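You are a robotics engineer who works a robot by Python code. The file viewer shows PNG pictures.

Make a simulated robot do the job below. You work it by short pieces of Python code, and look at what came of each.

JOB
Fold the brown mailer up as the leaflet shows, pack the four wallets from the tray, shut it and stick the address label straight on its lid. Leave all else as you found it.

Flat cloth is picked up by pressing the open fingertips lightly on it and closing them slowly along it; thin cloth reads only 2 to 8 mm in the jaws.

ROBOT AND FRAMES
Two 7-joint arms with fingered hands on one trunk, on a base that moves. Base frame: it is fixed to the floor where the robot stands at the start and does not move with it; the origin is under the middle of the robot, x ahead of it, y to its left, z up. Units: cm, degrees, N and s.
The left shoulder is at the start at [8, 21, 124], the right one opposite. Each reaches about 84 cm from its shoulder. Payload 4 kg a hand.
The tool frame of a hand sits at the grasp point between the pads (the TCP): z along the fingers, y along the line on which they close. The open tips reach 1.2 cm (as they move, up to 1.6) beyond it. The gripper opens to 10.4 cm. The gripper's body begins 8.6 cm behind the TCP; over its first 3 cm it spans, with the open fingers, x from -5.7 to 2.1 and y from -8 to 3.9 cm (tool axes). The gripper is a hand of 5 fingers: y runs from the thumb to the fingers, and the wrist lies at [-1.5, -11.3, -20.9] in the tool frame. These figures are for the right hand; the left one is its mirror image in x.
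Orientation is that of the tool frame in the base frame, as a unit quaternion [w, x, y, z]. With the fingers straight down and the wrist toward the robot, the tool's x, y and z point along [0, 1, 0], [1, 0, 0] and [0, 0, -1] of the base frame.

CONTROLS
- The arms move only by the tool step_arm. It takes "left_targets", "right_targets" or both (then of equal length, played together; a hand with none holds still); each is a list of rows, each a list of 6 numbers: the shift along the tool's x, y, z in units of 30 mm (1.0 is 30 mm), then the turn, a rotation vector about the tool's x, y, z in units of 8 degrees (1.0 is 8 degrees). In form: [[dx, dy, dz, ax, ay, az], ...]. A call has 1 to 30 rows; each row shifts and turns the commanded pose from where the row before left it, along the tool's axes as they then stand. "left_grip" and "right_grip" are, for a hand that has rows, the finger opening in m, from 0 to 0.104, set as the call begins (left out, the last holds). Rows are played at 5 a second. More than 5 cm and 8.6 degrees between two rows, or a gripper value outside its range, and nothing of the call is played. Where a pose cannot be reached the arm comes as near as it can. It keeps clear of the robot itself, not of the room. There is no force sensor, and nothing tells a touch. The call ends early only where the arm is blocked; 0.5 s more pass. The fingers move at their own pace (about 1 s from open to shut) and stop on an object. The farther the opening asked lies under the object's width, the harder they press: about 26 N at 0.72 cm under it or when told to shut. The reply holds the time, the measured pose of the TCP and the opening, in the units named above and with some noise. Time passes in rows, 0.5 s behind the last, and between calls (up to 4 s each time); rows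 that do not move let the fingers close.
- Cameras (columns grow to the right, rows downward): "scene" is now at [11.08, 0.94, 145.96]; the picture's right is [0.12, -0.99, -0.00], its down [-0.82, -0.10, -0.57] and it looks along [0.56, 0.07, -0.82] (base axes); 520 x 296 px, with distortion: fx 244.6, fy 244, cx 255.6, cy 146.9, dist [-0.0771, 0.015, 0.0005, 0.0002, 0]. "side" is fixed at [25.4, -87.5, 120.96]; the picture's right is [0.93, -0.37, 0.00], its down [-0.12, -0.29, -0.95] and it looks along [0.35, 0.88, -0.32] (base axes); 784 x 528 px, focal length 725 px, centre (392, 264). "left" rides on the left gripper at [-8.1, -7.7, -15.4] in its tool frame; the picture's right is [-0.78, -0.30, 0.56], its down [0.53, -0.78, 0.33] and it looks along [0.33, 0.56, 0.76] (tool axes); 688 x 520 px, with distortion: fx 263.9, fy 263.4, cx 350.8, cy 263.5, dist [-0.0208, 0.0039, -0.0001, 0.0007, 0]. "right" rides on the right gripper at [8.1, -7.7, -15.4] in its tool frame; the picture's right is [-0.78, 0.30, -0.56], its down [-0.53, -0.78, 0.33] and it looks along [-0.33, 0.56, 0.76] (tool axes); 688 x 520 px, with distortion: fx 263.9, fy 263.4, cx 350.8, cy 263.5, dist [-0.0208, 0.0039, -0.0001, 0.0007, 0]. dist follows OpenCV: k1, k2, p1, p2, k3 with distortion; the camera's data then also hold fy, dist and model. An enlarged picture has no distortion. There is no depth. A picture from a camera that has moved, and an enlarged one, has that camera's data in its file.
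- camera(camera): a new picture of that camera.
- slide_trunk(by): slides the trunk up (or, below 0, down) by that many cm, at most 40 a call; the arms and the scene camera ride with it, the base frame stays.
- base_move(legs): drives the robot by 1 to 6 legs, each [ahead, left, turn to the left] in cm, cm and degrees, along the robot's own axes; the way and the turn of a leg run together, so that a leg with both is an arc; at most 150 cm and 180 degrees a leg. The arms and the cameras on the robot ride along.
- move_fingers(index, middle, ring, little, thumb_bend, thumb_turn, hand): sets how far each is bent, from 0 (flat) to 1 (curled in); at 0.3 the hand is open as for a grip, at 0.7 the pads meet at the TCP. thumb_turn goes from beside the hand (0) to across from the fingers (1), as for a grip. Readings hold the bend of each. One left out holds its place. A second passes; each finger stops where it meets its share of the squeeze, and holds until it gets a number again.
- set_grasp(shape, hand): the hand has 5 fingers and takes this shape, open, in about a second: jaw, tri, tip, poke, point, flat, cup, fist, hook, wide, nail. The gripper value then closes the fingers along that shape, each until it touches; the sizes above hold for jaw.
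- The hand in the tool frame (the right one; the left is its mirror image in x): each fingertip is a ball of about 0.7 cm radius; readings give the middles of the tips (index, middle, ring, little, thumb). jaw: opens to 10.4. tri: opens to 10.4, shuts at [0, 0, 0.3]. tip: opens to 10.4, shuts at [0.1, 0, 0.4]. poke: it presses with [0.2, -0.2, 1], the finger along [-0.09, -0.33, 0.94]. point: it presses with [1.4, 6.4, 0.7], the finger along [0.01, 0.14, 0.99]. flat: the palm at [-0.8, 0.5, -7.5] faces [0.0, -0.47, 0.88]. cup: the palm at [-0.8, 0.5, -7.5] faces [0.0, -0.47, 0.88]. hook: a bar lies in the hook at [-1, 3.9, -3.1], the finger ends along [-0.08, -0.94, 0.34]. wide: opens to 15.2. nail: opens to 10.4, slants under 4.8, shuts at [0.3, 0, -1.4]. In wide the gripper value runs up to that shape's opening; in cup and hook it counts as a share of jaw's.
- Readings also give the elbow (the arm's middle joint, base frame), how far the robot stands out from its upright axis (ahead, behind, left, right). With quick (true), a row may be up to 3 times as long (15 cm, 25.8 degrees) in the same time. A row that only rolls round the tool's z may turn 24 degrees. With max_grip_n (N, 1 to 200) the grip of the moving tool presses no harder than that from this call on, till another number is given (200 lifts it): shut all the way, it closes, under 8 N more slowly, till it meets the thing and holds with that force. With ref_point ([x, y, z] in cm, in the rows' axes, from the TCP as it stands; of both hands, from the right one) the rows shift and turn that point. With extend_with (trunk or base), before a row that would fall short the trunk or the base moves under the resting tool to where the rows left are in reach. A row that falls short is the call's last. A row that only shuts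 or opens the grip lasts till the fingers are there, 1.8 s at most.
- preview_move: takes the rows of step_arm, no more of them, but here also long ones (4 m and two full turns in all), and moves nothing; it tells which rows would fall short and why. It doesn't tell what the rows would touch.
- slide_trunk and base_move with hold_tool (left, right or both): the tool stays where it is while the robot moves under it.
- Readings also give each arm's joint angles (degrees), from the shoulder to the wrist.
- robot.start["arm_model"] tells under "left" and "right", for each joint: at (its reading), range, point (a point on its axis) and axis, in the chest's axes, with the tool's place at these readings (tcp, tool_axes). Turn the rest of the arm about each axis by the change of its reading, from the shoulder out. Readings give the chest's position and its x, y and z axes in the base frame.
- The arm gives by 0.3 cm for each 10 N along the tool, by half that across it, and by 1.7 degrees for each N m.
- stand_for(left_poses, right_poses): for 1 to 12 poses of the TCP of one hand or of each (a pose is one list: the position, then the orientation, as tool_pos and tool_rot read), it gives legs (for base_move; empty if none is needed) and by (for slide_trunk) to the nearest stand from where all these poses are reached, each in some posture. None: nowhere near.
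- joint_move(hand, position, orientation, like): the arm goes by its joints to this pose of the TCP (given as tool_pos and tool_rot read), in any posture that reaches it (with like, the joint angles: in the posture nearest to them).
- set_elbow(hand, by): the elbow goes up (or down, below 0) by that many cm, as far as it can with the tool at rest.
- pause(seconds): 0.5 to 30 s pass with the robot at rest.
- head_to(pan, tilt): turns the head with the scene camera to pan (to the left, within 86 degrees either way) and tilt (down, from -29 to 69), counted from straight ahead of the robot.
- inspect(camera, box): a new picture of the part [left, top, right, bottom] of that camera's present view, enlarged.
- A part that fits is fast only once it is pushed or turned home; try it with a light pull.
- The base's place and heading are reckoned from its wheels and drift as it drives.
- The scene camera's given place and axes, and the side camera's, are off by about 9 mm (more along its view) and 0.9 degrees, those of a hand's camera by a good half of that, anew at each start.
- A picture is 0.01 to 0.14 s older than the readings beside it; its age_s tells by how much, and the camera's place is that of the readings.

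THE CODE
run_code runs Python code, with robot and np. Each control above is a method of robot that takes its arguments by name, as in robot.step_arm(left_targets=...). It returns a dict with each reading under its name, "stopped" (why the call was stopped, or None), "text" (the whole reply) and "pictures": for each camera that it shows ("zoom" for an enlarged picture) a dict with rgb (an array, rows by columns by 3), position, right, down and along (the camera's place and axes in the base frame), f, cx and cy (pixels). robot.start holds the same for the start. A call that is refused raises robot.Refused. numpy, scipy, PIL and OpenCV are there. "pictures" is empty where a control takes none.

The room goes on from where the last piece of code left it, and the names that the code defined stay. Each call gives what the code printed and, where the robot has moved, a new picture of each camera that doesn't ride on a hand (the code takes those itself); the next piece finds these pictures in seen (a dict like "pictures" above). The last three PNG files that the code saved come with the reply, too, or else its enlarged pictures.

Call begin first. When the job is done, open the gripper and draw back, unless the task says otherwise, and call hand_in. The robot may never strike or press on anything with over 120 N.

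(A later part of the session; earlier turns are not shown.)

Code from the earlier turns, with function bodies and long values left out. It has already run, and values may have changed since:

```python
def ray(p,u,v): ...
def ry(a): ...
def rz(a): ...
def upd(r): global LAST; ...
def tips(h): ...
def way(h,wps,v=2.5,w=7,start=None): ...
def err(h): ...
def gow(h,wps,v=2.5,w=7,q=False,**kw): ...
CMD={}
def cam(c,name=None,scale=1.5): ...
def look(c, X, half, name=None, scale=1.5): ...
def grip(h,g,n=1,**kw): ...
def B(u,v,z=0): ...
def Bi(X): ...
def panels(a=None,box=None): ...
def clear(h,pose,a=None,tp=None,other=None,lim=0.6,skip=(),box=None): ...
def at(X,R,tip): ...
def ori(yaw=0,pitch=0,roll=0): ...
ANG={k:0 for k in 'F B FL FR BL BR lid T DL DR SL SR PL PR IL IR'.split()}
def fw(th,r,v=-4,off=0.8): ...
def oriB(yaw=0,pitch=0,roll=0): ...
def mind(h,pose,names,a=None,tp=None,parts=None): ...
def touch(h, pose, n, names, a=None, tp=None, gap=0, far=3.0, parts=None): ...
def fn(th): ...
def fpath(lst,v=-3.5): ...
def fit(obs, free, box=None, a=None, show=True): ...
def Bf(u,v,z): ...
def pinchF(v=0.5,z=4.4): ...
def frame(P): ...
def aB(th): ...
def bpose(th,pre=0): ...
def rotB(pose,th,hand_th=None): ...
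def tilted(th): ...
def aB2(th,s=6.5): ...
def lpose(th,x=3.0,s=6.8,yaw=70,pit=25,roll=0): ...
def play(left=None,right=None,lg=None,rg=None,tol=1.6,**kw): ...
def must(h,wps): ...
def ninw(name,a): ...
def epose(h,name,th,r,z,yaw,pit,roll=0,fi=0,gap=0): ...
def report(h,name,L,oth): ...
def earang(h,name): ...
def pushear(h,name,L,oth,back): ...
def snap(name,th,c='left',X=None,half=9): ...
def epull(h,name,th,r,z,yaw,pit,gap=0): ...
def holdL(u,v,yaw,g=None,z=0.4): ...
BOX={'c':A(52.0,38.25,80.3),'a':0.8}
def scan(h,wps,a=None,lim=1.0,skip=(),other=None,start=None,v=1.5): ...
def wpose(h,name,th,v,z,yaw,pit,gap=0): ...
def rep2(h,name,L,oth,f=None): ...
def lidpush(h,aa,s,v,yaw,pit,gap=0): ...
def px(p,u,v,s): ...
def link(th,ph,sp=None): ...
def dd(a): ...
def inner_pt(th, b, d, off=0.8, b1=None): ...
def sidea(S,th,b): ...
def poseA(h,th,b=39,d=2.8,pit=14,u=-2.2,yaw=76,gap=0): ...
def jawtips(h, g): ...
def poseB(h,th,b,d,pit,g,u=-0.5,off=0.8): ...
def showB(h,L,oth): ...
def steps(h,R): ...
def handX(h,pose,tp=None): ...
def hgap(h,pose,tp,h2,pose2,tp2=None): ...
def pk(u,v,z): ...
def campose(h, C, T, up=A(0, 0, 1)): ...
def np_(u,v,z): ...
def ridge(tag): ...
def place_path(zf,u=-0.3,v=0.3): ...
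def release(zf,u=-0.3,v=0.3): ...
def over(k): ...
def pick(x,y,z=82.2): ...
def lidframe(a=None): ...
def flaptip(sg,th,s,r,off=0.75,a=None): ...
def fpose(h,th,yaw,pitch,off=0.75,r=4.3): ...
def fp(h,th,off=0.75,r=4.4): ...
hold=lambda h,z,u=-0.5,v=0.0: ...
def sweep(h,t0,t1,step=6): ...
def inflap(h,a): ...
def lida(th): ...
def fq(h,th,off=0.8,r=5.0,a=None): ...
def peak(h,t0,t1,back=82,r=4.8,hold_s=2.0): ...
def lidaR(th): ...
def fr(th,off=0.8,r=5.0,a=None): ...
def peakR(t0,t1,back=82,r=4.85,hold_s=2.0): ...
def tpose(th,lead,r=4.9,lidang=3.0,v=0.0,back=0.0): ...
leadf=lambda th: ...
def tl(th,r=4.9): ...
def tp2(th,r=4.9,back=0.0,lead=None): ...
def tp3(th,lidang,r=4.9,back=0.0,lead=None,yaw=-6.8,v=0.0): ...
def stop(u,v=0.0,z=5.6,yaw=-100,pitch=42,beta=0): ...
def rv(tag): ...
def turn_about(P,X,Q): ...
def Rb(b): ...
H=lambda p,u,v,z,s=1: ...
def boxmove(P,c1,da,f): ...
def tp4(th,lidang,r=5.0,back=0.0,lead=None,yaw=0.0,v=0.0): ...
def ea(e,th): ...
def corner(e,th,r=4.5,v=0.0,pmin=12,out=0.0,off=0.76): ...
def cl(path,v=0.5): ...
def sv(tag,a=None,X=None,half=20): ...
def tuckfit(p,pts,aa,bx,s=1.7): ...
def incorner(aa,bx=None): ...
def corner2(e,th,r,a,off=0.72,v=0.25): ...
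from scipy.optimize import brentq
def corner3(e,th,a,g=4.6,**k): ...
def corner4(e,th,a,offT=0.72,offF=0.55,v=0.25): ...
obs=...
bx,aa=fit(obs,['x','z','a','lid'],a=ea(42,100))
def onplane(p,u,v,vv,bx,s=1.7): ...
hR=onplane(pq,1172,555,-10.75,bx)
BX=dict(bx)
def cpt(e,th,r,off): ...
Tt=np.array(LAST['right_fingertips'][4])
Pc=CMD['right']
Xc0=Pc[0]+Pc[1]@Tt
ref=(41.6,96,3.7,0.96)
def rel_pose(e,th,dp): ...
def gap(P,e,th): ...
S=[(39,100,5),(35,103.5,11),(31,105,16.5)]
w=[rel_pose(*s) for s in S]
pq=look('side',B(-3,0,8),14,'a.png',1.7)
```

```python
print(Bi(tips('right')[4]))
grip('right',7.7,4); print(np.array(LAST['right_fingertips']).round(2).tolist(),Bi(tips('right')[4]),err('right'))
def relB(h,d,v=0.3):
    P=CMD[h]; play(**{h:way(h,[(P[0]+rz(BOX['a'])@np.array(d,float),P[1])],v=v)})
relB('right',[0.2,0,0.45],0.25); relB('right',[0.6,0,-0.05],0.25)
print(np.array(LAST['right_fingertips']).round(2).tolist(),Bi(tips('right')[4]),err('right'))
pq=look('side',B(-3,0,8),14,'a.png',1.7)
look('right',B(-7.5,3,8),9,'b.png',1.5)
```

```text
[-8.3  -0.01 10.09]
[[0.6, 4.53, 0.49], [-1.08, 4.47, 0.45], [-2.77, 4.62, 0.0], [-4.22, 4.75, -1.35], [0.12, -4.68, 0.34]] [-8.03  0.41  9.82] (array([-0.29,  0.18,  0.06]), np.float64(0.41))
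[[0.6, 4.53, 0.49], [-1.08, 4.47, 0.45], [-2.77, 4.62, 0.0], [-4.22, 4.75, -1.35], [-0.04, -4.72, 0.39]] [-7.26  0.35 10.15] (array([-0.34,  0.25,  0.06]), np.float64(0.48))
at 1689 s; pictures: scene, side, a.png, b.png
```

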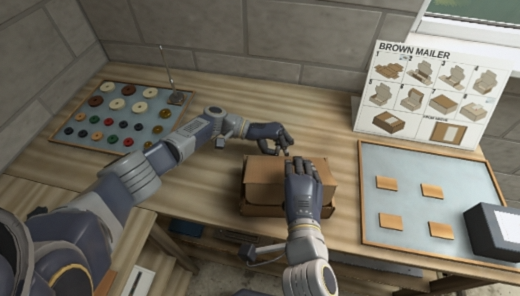

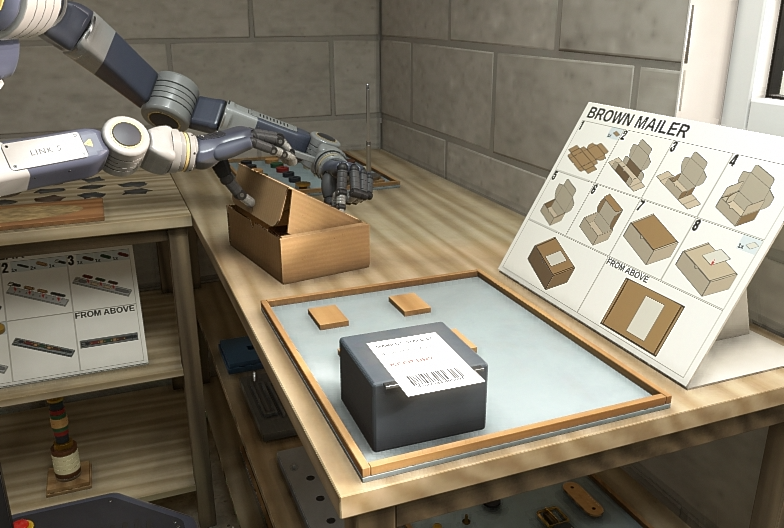

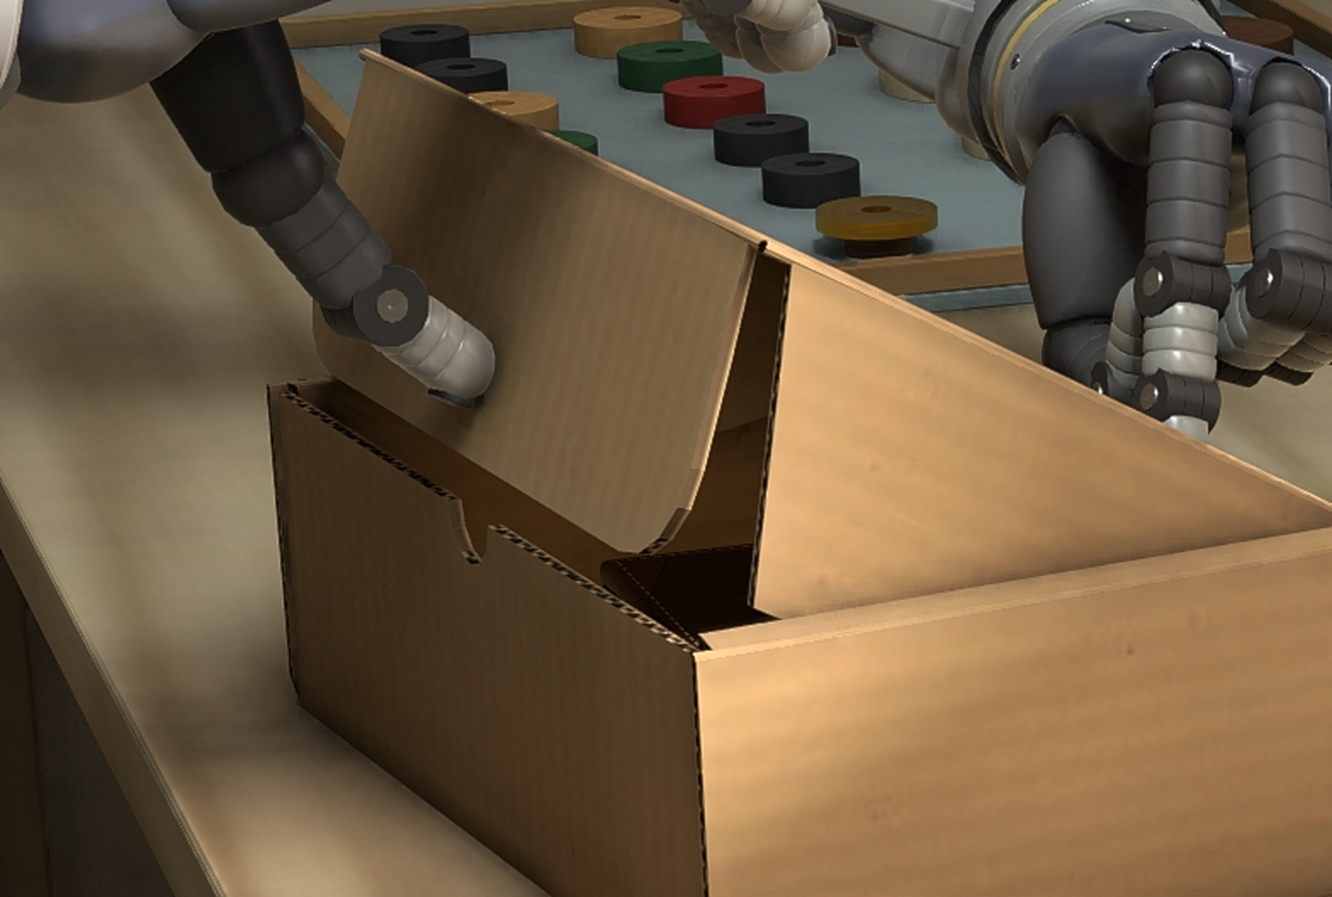

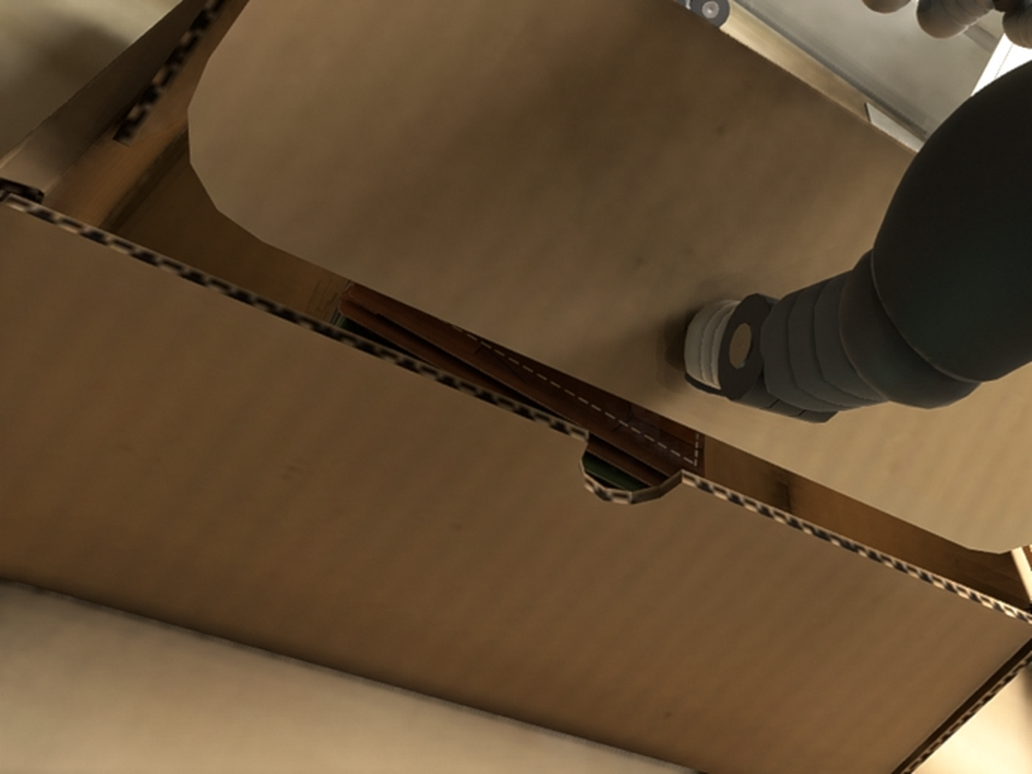

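```python
P=CMD['right']; Q=rz(BOX['a'])
play(right=way('right',[(P[0]+Q@np.array([-0.25,0,-0.8]),P[1]),(P[0]+Q@np.array([-0.5,0,-1.7]),P[1])],v=0.4))
print(np.array(LAST['right_fingertips']).round(2).tolist(),Bi(tips('right')[4]),Bi(tips('right')[0]),err('right'))
pq=look('side',B(-3,0,8),14,'a.png',1.7)
look('right',B(-7.5,3,8),9,'b.png',1.5)
```

```text
[[0.6, 4.53, 0.49], [-1.08, 4.47, 0.45], [-2.77, 4.62, 0.0], [-4.22, 4.75, -1.35], [0.03, -4.66, 0.28]] [-7.83  0.33  8.7 ] [-0.92  0.87 14.77] (array([-0.37,  0.18,  0.19]), np.float64(0.41))
at 1691 s; pictures: scene, side, a.png, b.png
```

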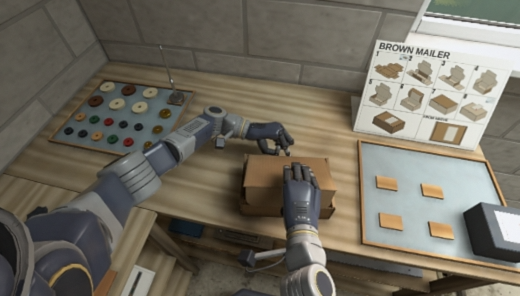

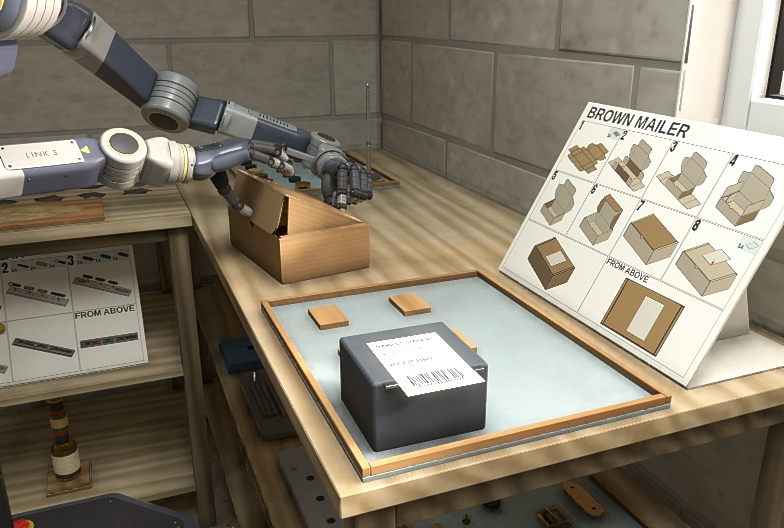

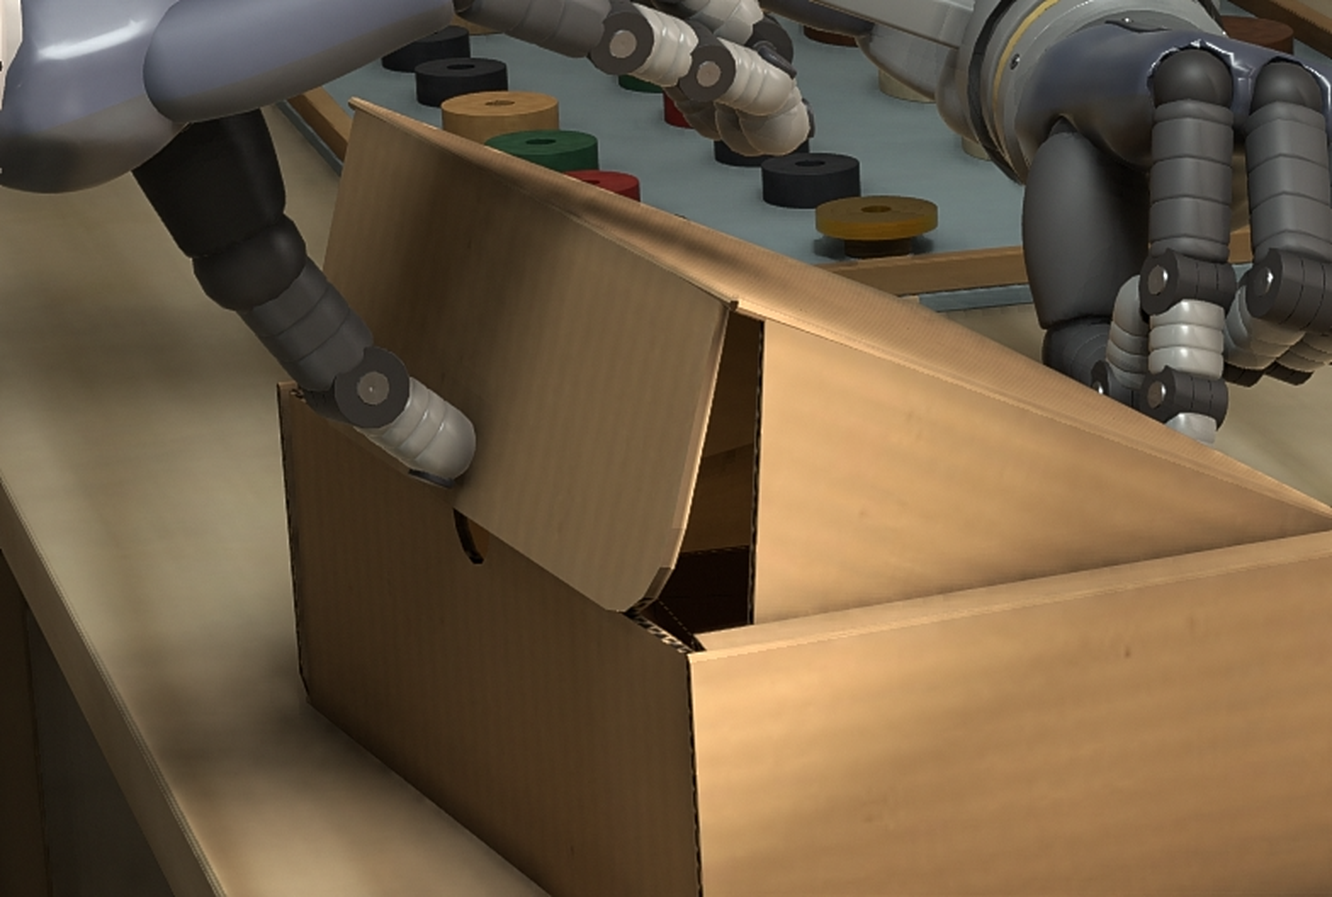

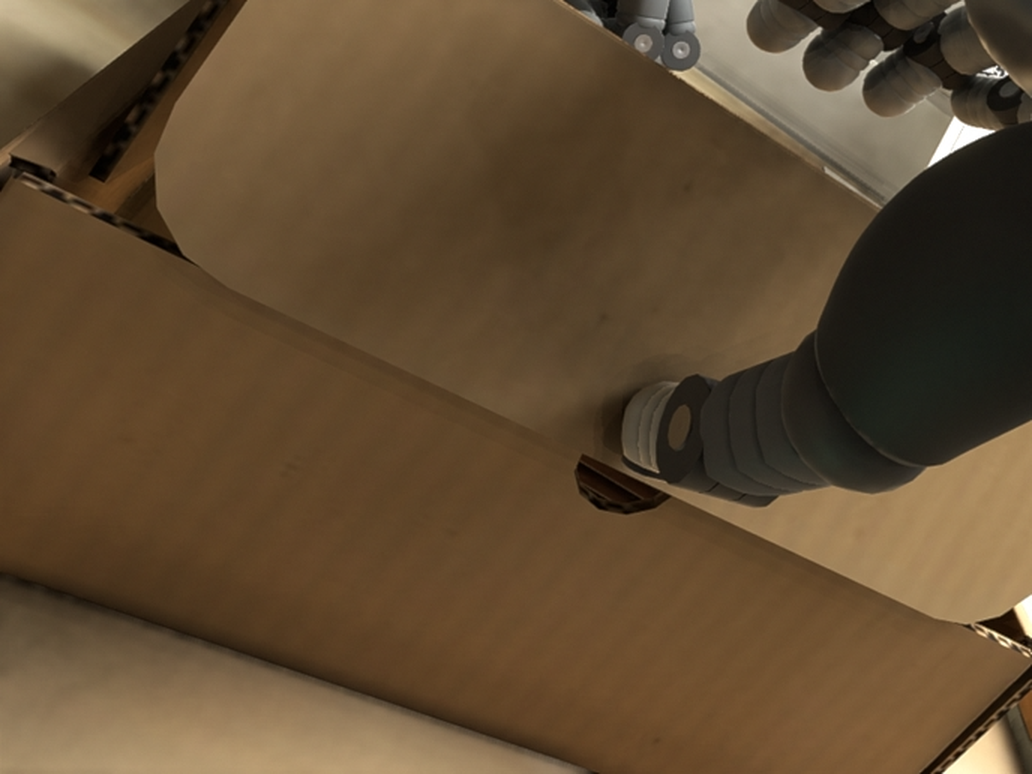

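```python
relB('right',[0.15,0,0.6],0.25); relB('right',[0.65,0,0.1],0.25)
print(np.array(LAST['right_fingertips']).round(2).tolist(),Bi(tips('right')[4]),err('right'))
pq=look('side',B(-3,0,8),14,'a.png',1.7)
pr=look('right',B(-7.5,3,8),9,'b.png',1.5)
```

```text
[[0.6, 4.53, 0.49], [-1.08, 4.47, 0.45], [-2.77, 4.62, 0.0], [-4.22, 4.75, -1.35], [-0.01, -4.63, 0.37]] [-6.87  0.41  9.16] (array([-0.32,  0.3 , -0.  ]), np.float64(0.39))
at 1693 s; pictures: scene, side, a.png, b.png
```

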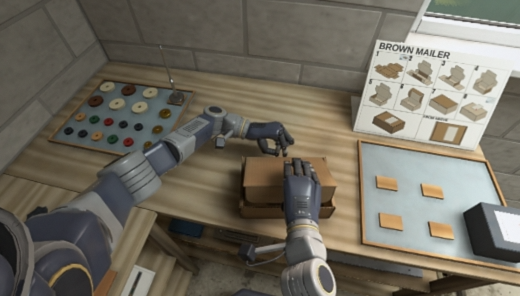

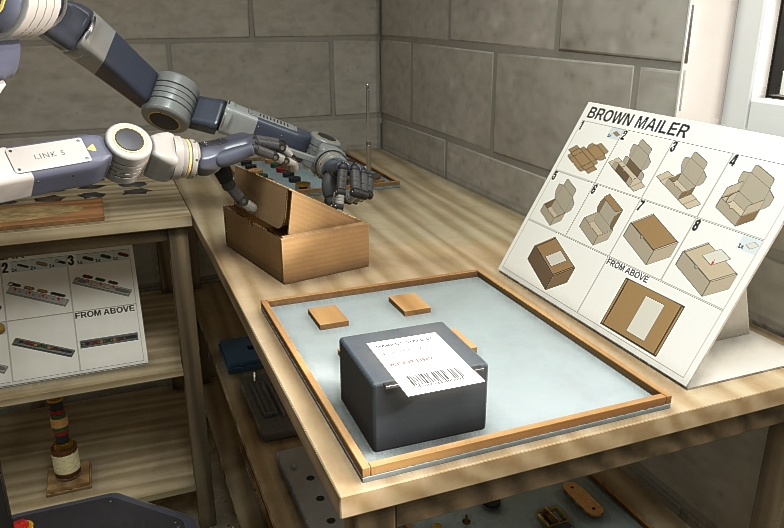

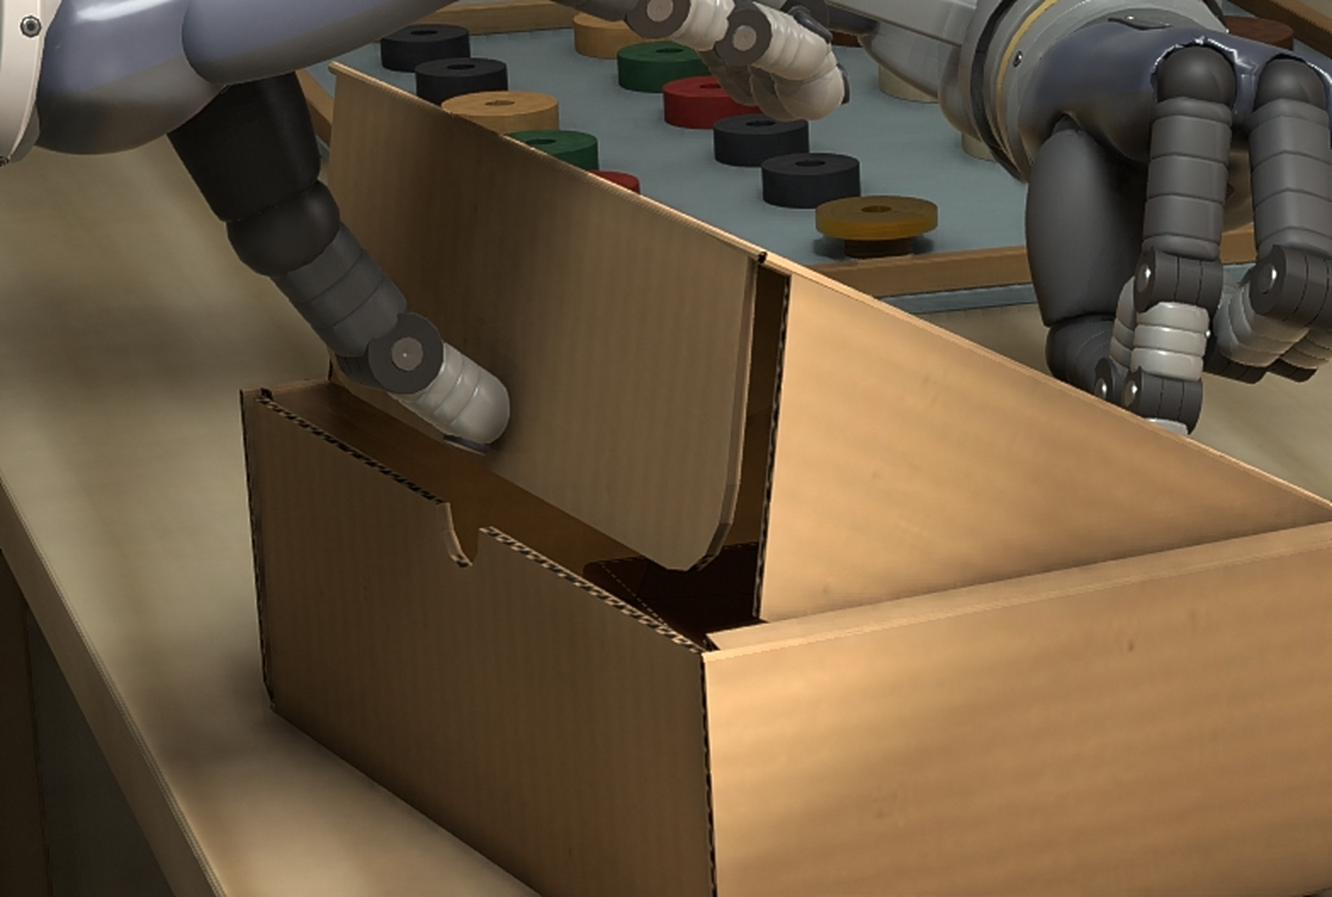

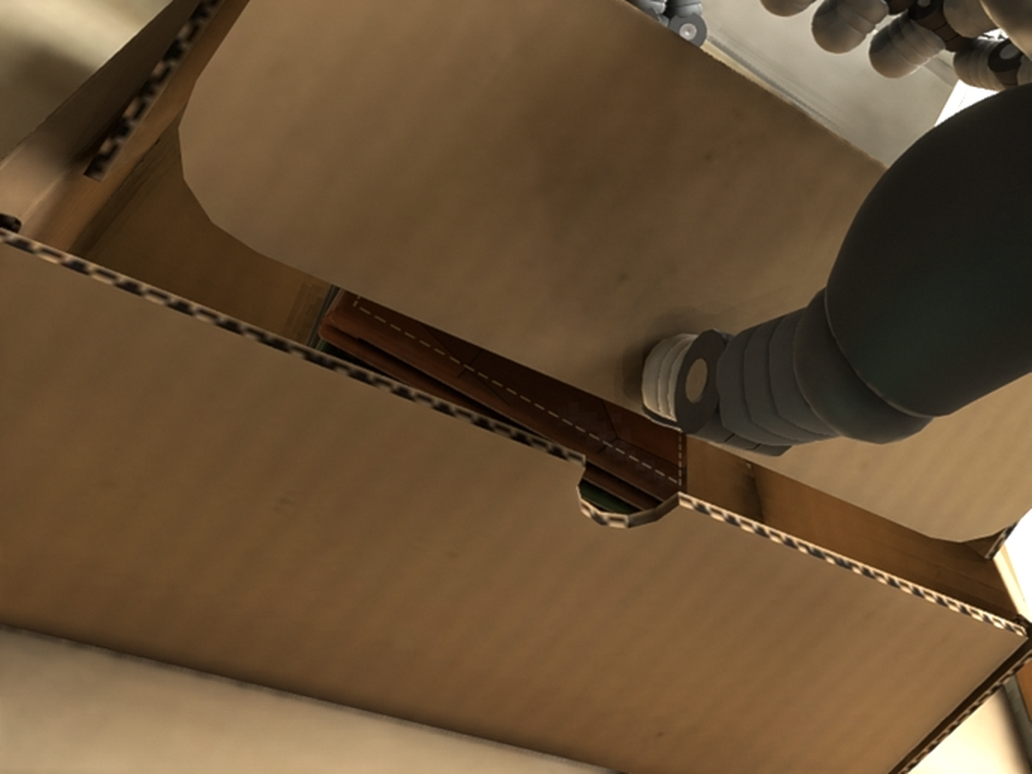

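```python
relB('right',[-1.2,0,0.1],0.4)
grip('right',5.4,3)
print(np.array(LAST['right_fingertips']).round(2).tolist(),Bi(tips('right')[4]),Bi(tips('right')[0]),err('right'))
pq=look('side',B(-3,0,9),14,'a.png',1.7)
```

```text
[[0.61, 3.51, 0.39], [-1.1, 3.35, 0.33], [-2.81, 3.4, 0.09], [-4.19, 3.69, -1.14], [0.01, -3.85, 0.26]] [-7.63  0.39 10.02] [-2.12  0.94 14.91] (array([-0.36,  0.25,  0.15]), np.float64(0.48))
at 1696 s; pictures: scene, side, a.png
```

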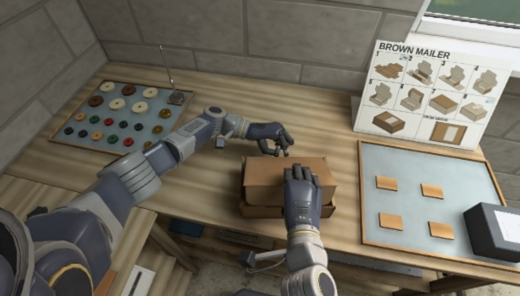

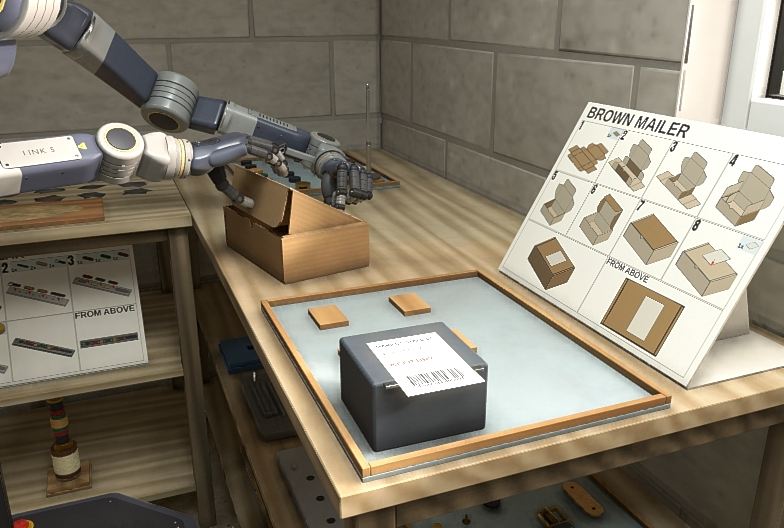

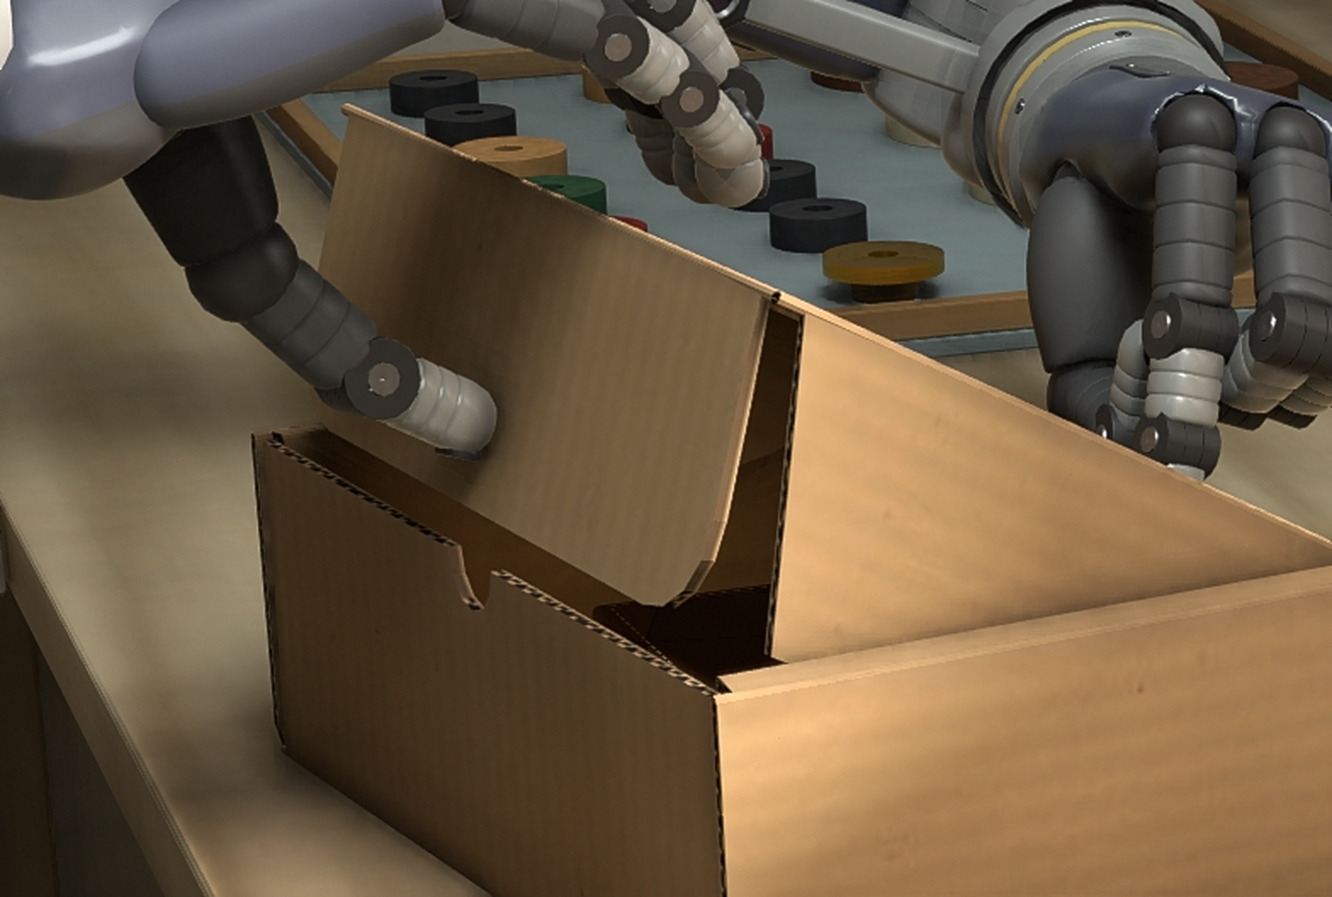

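```python
obs=[(pq,'lid',1,777,296,1.7),(pq,'lid',2,344,106,1.7),(pq,'DR',5,768,655,1.7),(pq,'SR',1,716,699,1.7),(pq,'SL',2,253,436,1.7),(pq,'F',1,272,443,1.7),(pq,'F',2,712,692,1.7),(pq,'SL',3,277,742,1.7)]
bx,aa=fit(obs,['x','z','a','lid'],a=ea(28,104))
tuckfit(pq,[((322,424),8.7),((645,603),-8.5),((712,560),-10.2)],aa,bx)
incorner(aa,bx)
for nm,q in (('Ftop R',(700,685,-11.0)),('Ftop mid',(497,573,-1.3)),('Ftop mid2',(458,547,1.3)),('Ftop L',(281,449,11.0)),('tip R',(645,603,-8.5)),('tip L',(325,426,8.5))):
    X=onplane(pq,*q,bx); print(nm,X.round(2),'d',np.hypot(X[0]-7.6,X[2]-7.38).round(2))
P=CMD['right']; Xt=P[0]+P[1]@np.array(LAST['right_fingertips'][4]); Q=rz(bx['a'])
def tilt(dp,d): return turn_about((P[0]+Q@np.array(d,float),P[1]),Xt+Q@np.array(d,float),Q@ry(dp)@Q.T)
F=np.array(LAST['right_fingertips'][0]); eo=err('right')[0]
for dp,d in ((8,[0.1,0,0]),(14,[0.15,0,-0.1]),(20,[0.15,0,-0.3]),(25,[0.15,0,-0.5])):
    W=tilt(dp,d); f=Q.T@(W[0]+eo+W[1]@F-bx['c']); 
    e=brentq(lambda e:(f[2]-7.4)*np.cos(np.radians(e))-(7.65-f[0])*np.sin(np.radians(e))-0.65,0,60)
    print(dp,f.round(2),'e at contact',round(e,1),clear('right',W,ea(min(e,28),104),lim=0.7,box=bx))
```

```text
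fit {'c': array([53.72, 29.74, 80.5 ]), 'a': np.float64(11.755656106976021)} {'lid': np.float64(61.7)} res [0.08 0.09 0.22 0.08 0.07 0.26 0.13 0.11]
v 8.7 r 6.67 ang 102.1
v -8.5 r 6.56 ang 100.0
v -10.2 r 5.24 ang 103.1
thumb r 5.07 out 0.96 v 0.63  fingers a/out [(np.float64(2.79), np.float64(1.8)), (np.float64(2.63), np.float64(1.62)), (np.float64(2.37), np.float64(1.71))]
Ftop R [ -7.47 -11.     7.35] d 15.07
Ftop mid [-7.48 -1.3   7.25] d 15.08
Ftop mid2 [-7.24  1.3   7.15] d 14.84
Ftop L [-7.34 11.    7.13] d 14.94
tip R [-7.41 -8.5   8.37] d 15.04
tip L [-7.22  8.5   8.19] d 14.84
8 [-1.28  1.01 14.01] e at contact 33.2 th3/T:-0.3 md3/lid:0.7
14 [-0.83  1.01 13.25] e at contact 31.0 th3/T:-0.4 md3/lid:0.2 ix3/lid:0.3 rg3/lid:0.4
20 [-0.51  1.01 12.35] e at contact 27.3 th3/T:-0.4 md3/lid:-0.3 ix3/lid:-0.2 rg3/lid:-0.1
25 [-0.29  1.01 11.54] e at contact 23.4 th3/T:-0.4 md3/lid:-0.3 ix3/lid:-0.2 rg3/lid:-0.1
at 1696 s; pictures: none, as the robot has not moved
```

```python
w=[tilt(8,[0.35,0,0]),tilt(16,[0.45,0,-0.1]),tilt(21,[0.45,0,-0.3]),tilt(26,[0.45,0,-0.6])]
must('right',w); play(right=way('right',w,v=0.5,w=3))
print(np.array(LAST['right_fingertips']).round(2).tolist(),Bi(tips('right')[4]),Bi(tips('right')[0]),err('right'))
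pq=look('side',B(-3,0,9),14,'a.png',1.7)
pr=look('right',B(-7.5,3,8),9,'b.png',1.5)
```

```text
[[0.59, 3.36, 0.32], [-1.1, 3.54, 0.46], [-2.81, 3.4, 0.09], [-4.19, 3.69, -1.14], [0.07, -3.68, 0.24]] [-7.12  0.34  9.55] [-0.37  0.95 11.53] (array([-0.46,  0.15,  0.23]), np.float64(0.41))
at 1698 s; pictures: scene, side, a.png, b.png
```

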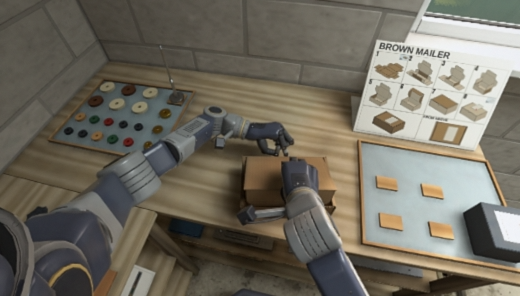

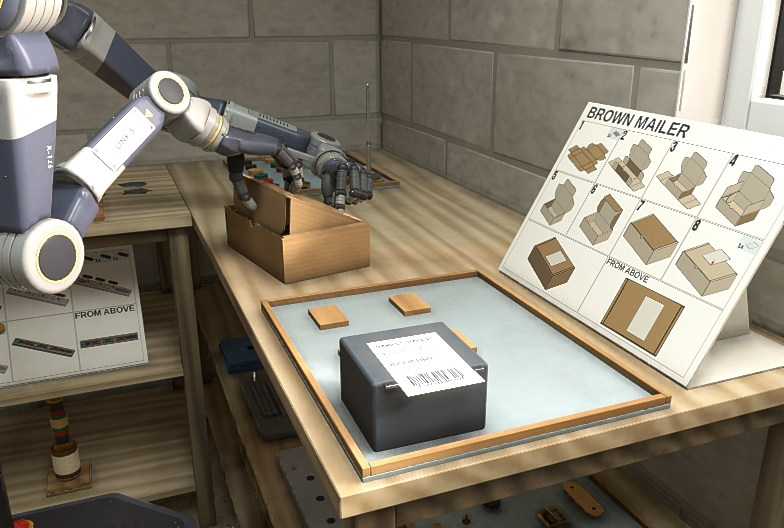

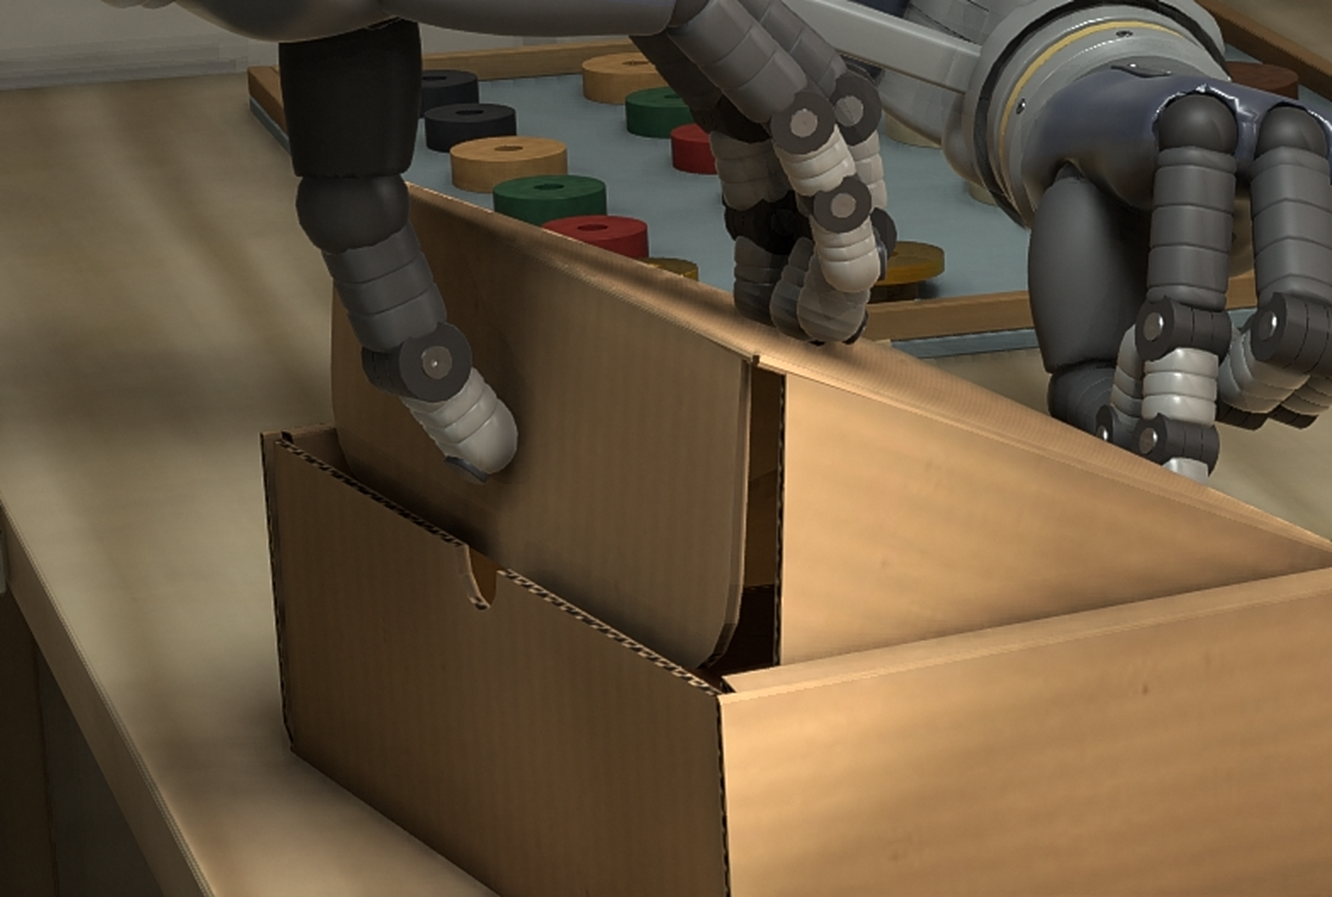

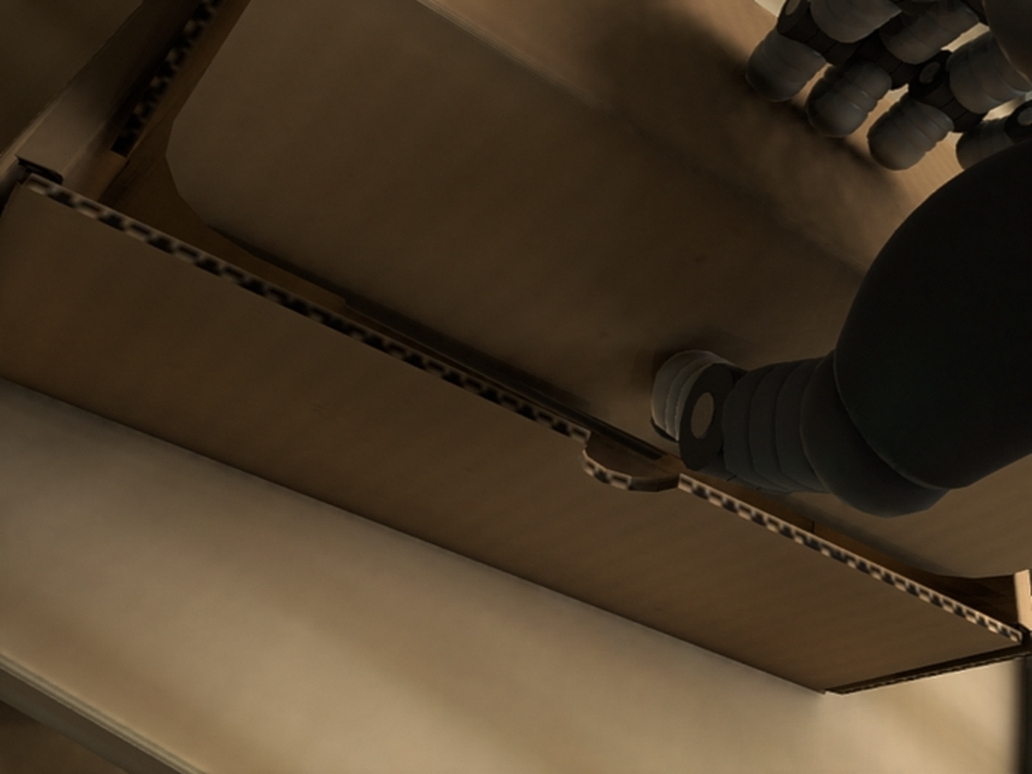

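```python
import inspect as _i
p=look('side',B(-6,0,8),14,'a.png')
p2=cam('right','b.png')
p3=look('scene',B(-5,0,8),20,'c.png')
print(tips('right'))
print([Bi(t) for t in tips('right')])
print(P, Xt, Bi(Xt))
```

```text
[[53.3  30.61 91.93]
 [53.81 28.99 91.88]
 [53.87 27.27 92.22]
 [54.03 25.92 93.51]
 [46.75 28.86 89.95]]
[array([-0.37,  0.95, 11.53]), array([-0.14, -0.74, 11.48]), array([-0.37, -2.45, 11.82]), array([-0.44, -3.8 , 13.11]), array([-7.12,  0.34,  9.55])]
(array([49.22, 28.99, 93.07]), array([[-0.17,  0.72,  0.67],
       [ 0.99,  0.12,  0.12],
       [ 0.  ,  0.68, -0.73]])) [46.62 28.56 90.26] [-7.3   0.06  9.86]
at 1698 s; pictures: a.png, b.png, c.png
```

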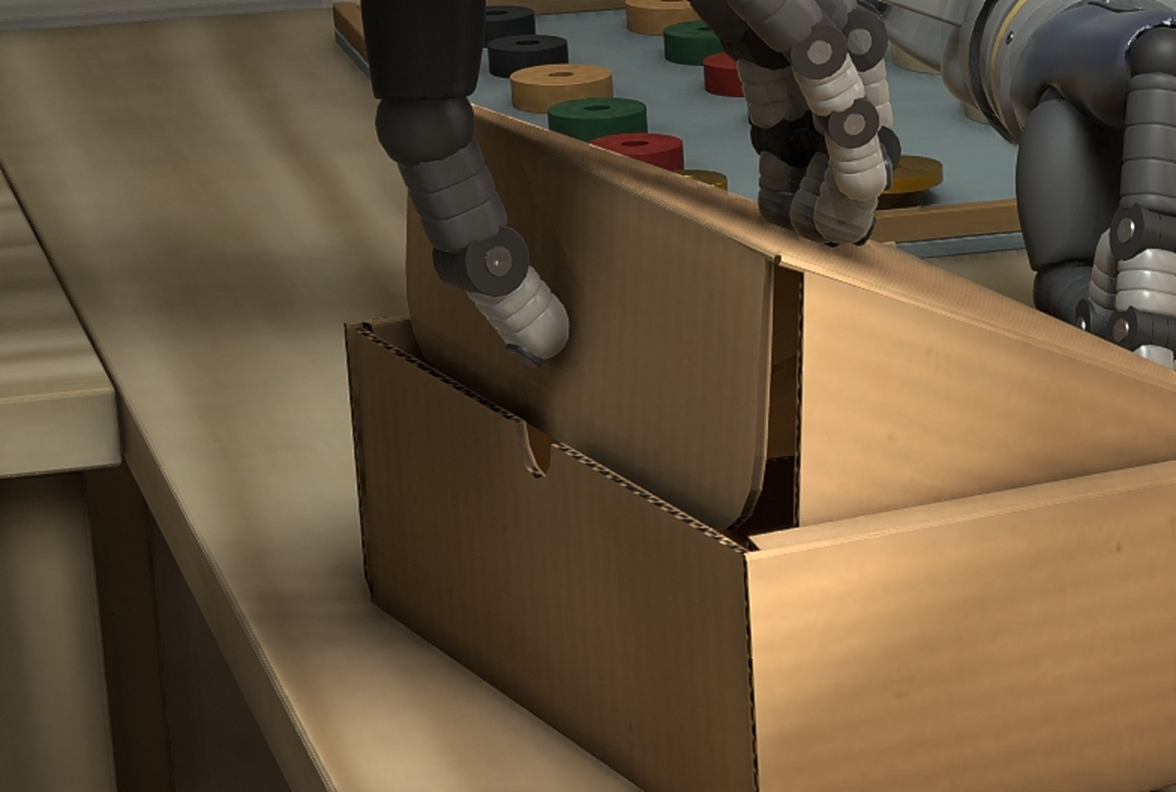

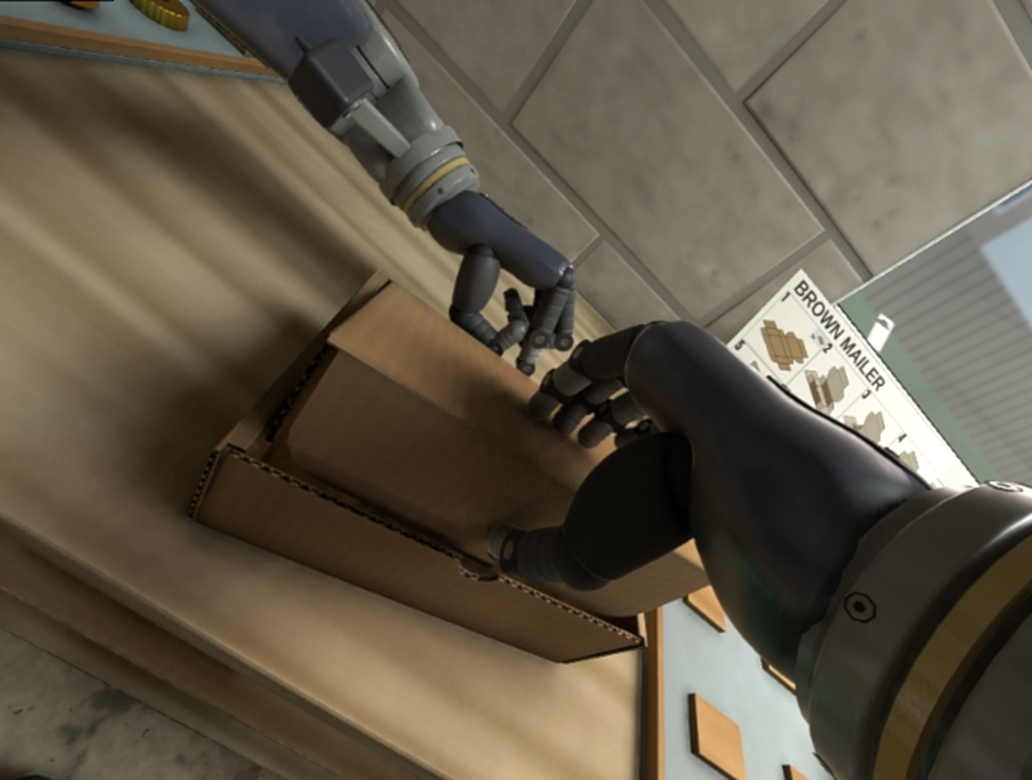

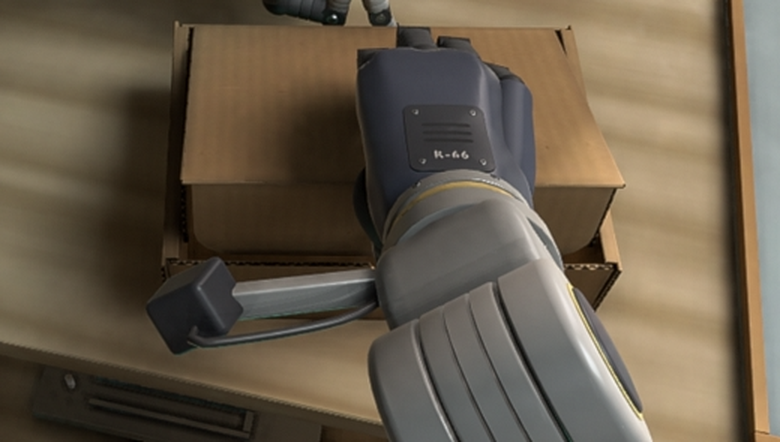

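```python
print(CMD['right'][0]-tilt(26,[0.45,0,-0.6])[0])
gow('right',[tilt(29.5,[0.35,0,-0.7]),tilt(33,[0.2,0,-0.8])],v=0.25,w=1.5)
print([Bi(t) for t in tips('right')], err('right'))
p=look('side',B(-6,0,8),14,'a.png')
p3=look('scene',B(-5,0,8),20,'c.png')
```

```text
[0. 0. 0.]
right at [50.12 29.43 90.62] err [-0.38  0.17  0.24] 0.58
[array([-0.45,  0.9 , 10.41]), array([-0.26, -0.79, 10.41]), array([-0.32, -2.45, 10.81]), array([-0.24, -3.79, 12.1 ]), array([-7.21,  0.29,  9.29])] (array([-0.38,  0.17,  0.24]), np.float64(0.58))
at 1700 s; pictures: scene, side, a.png, c.png
```

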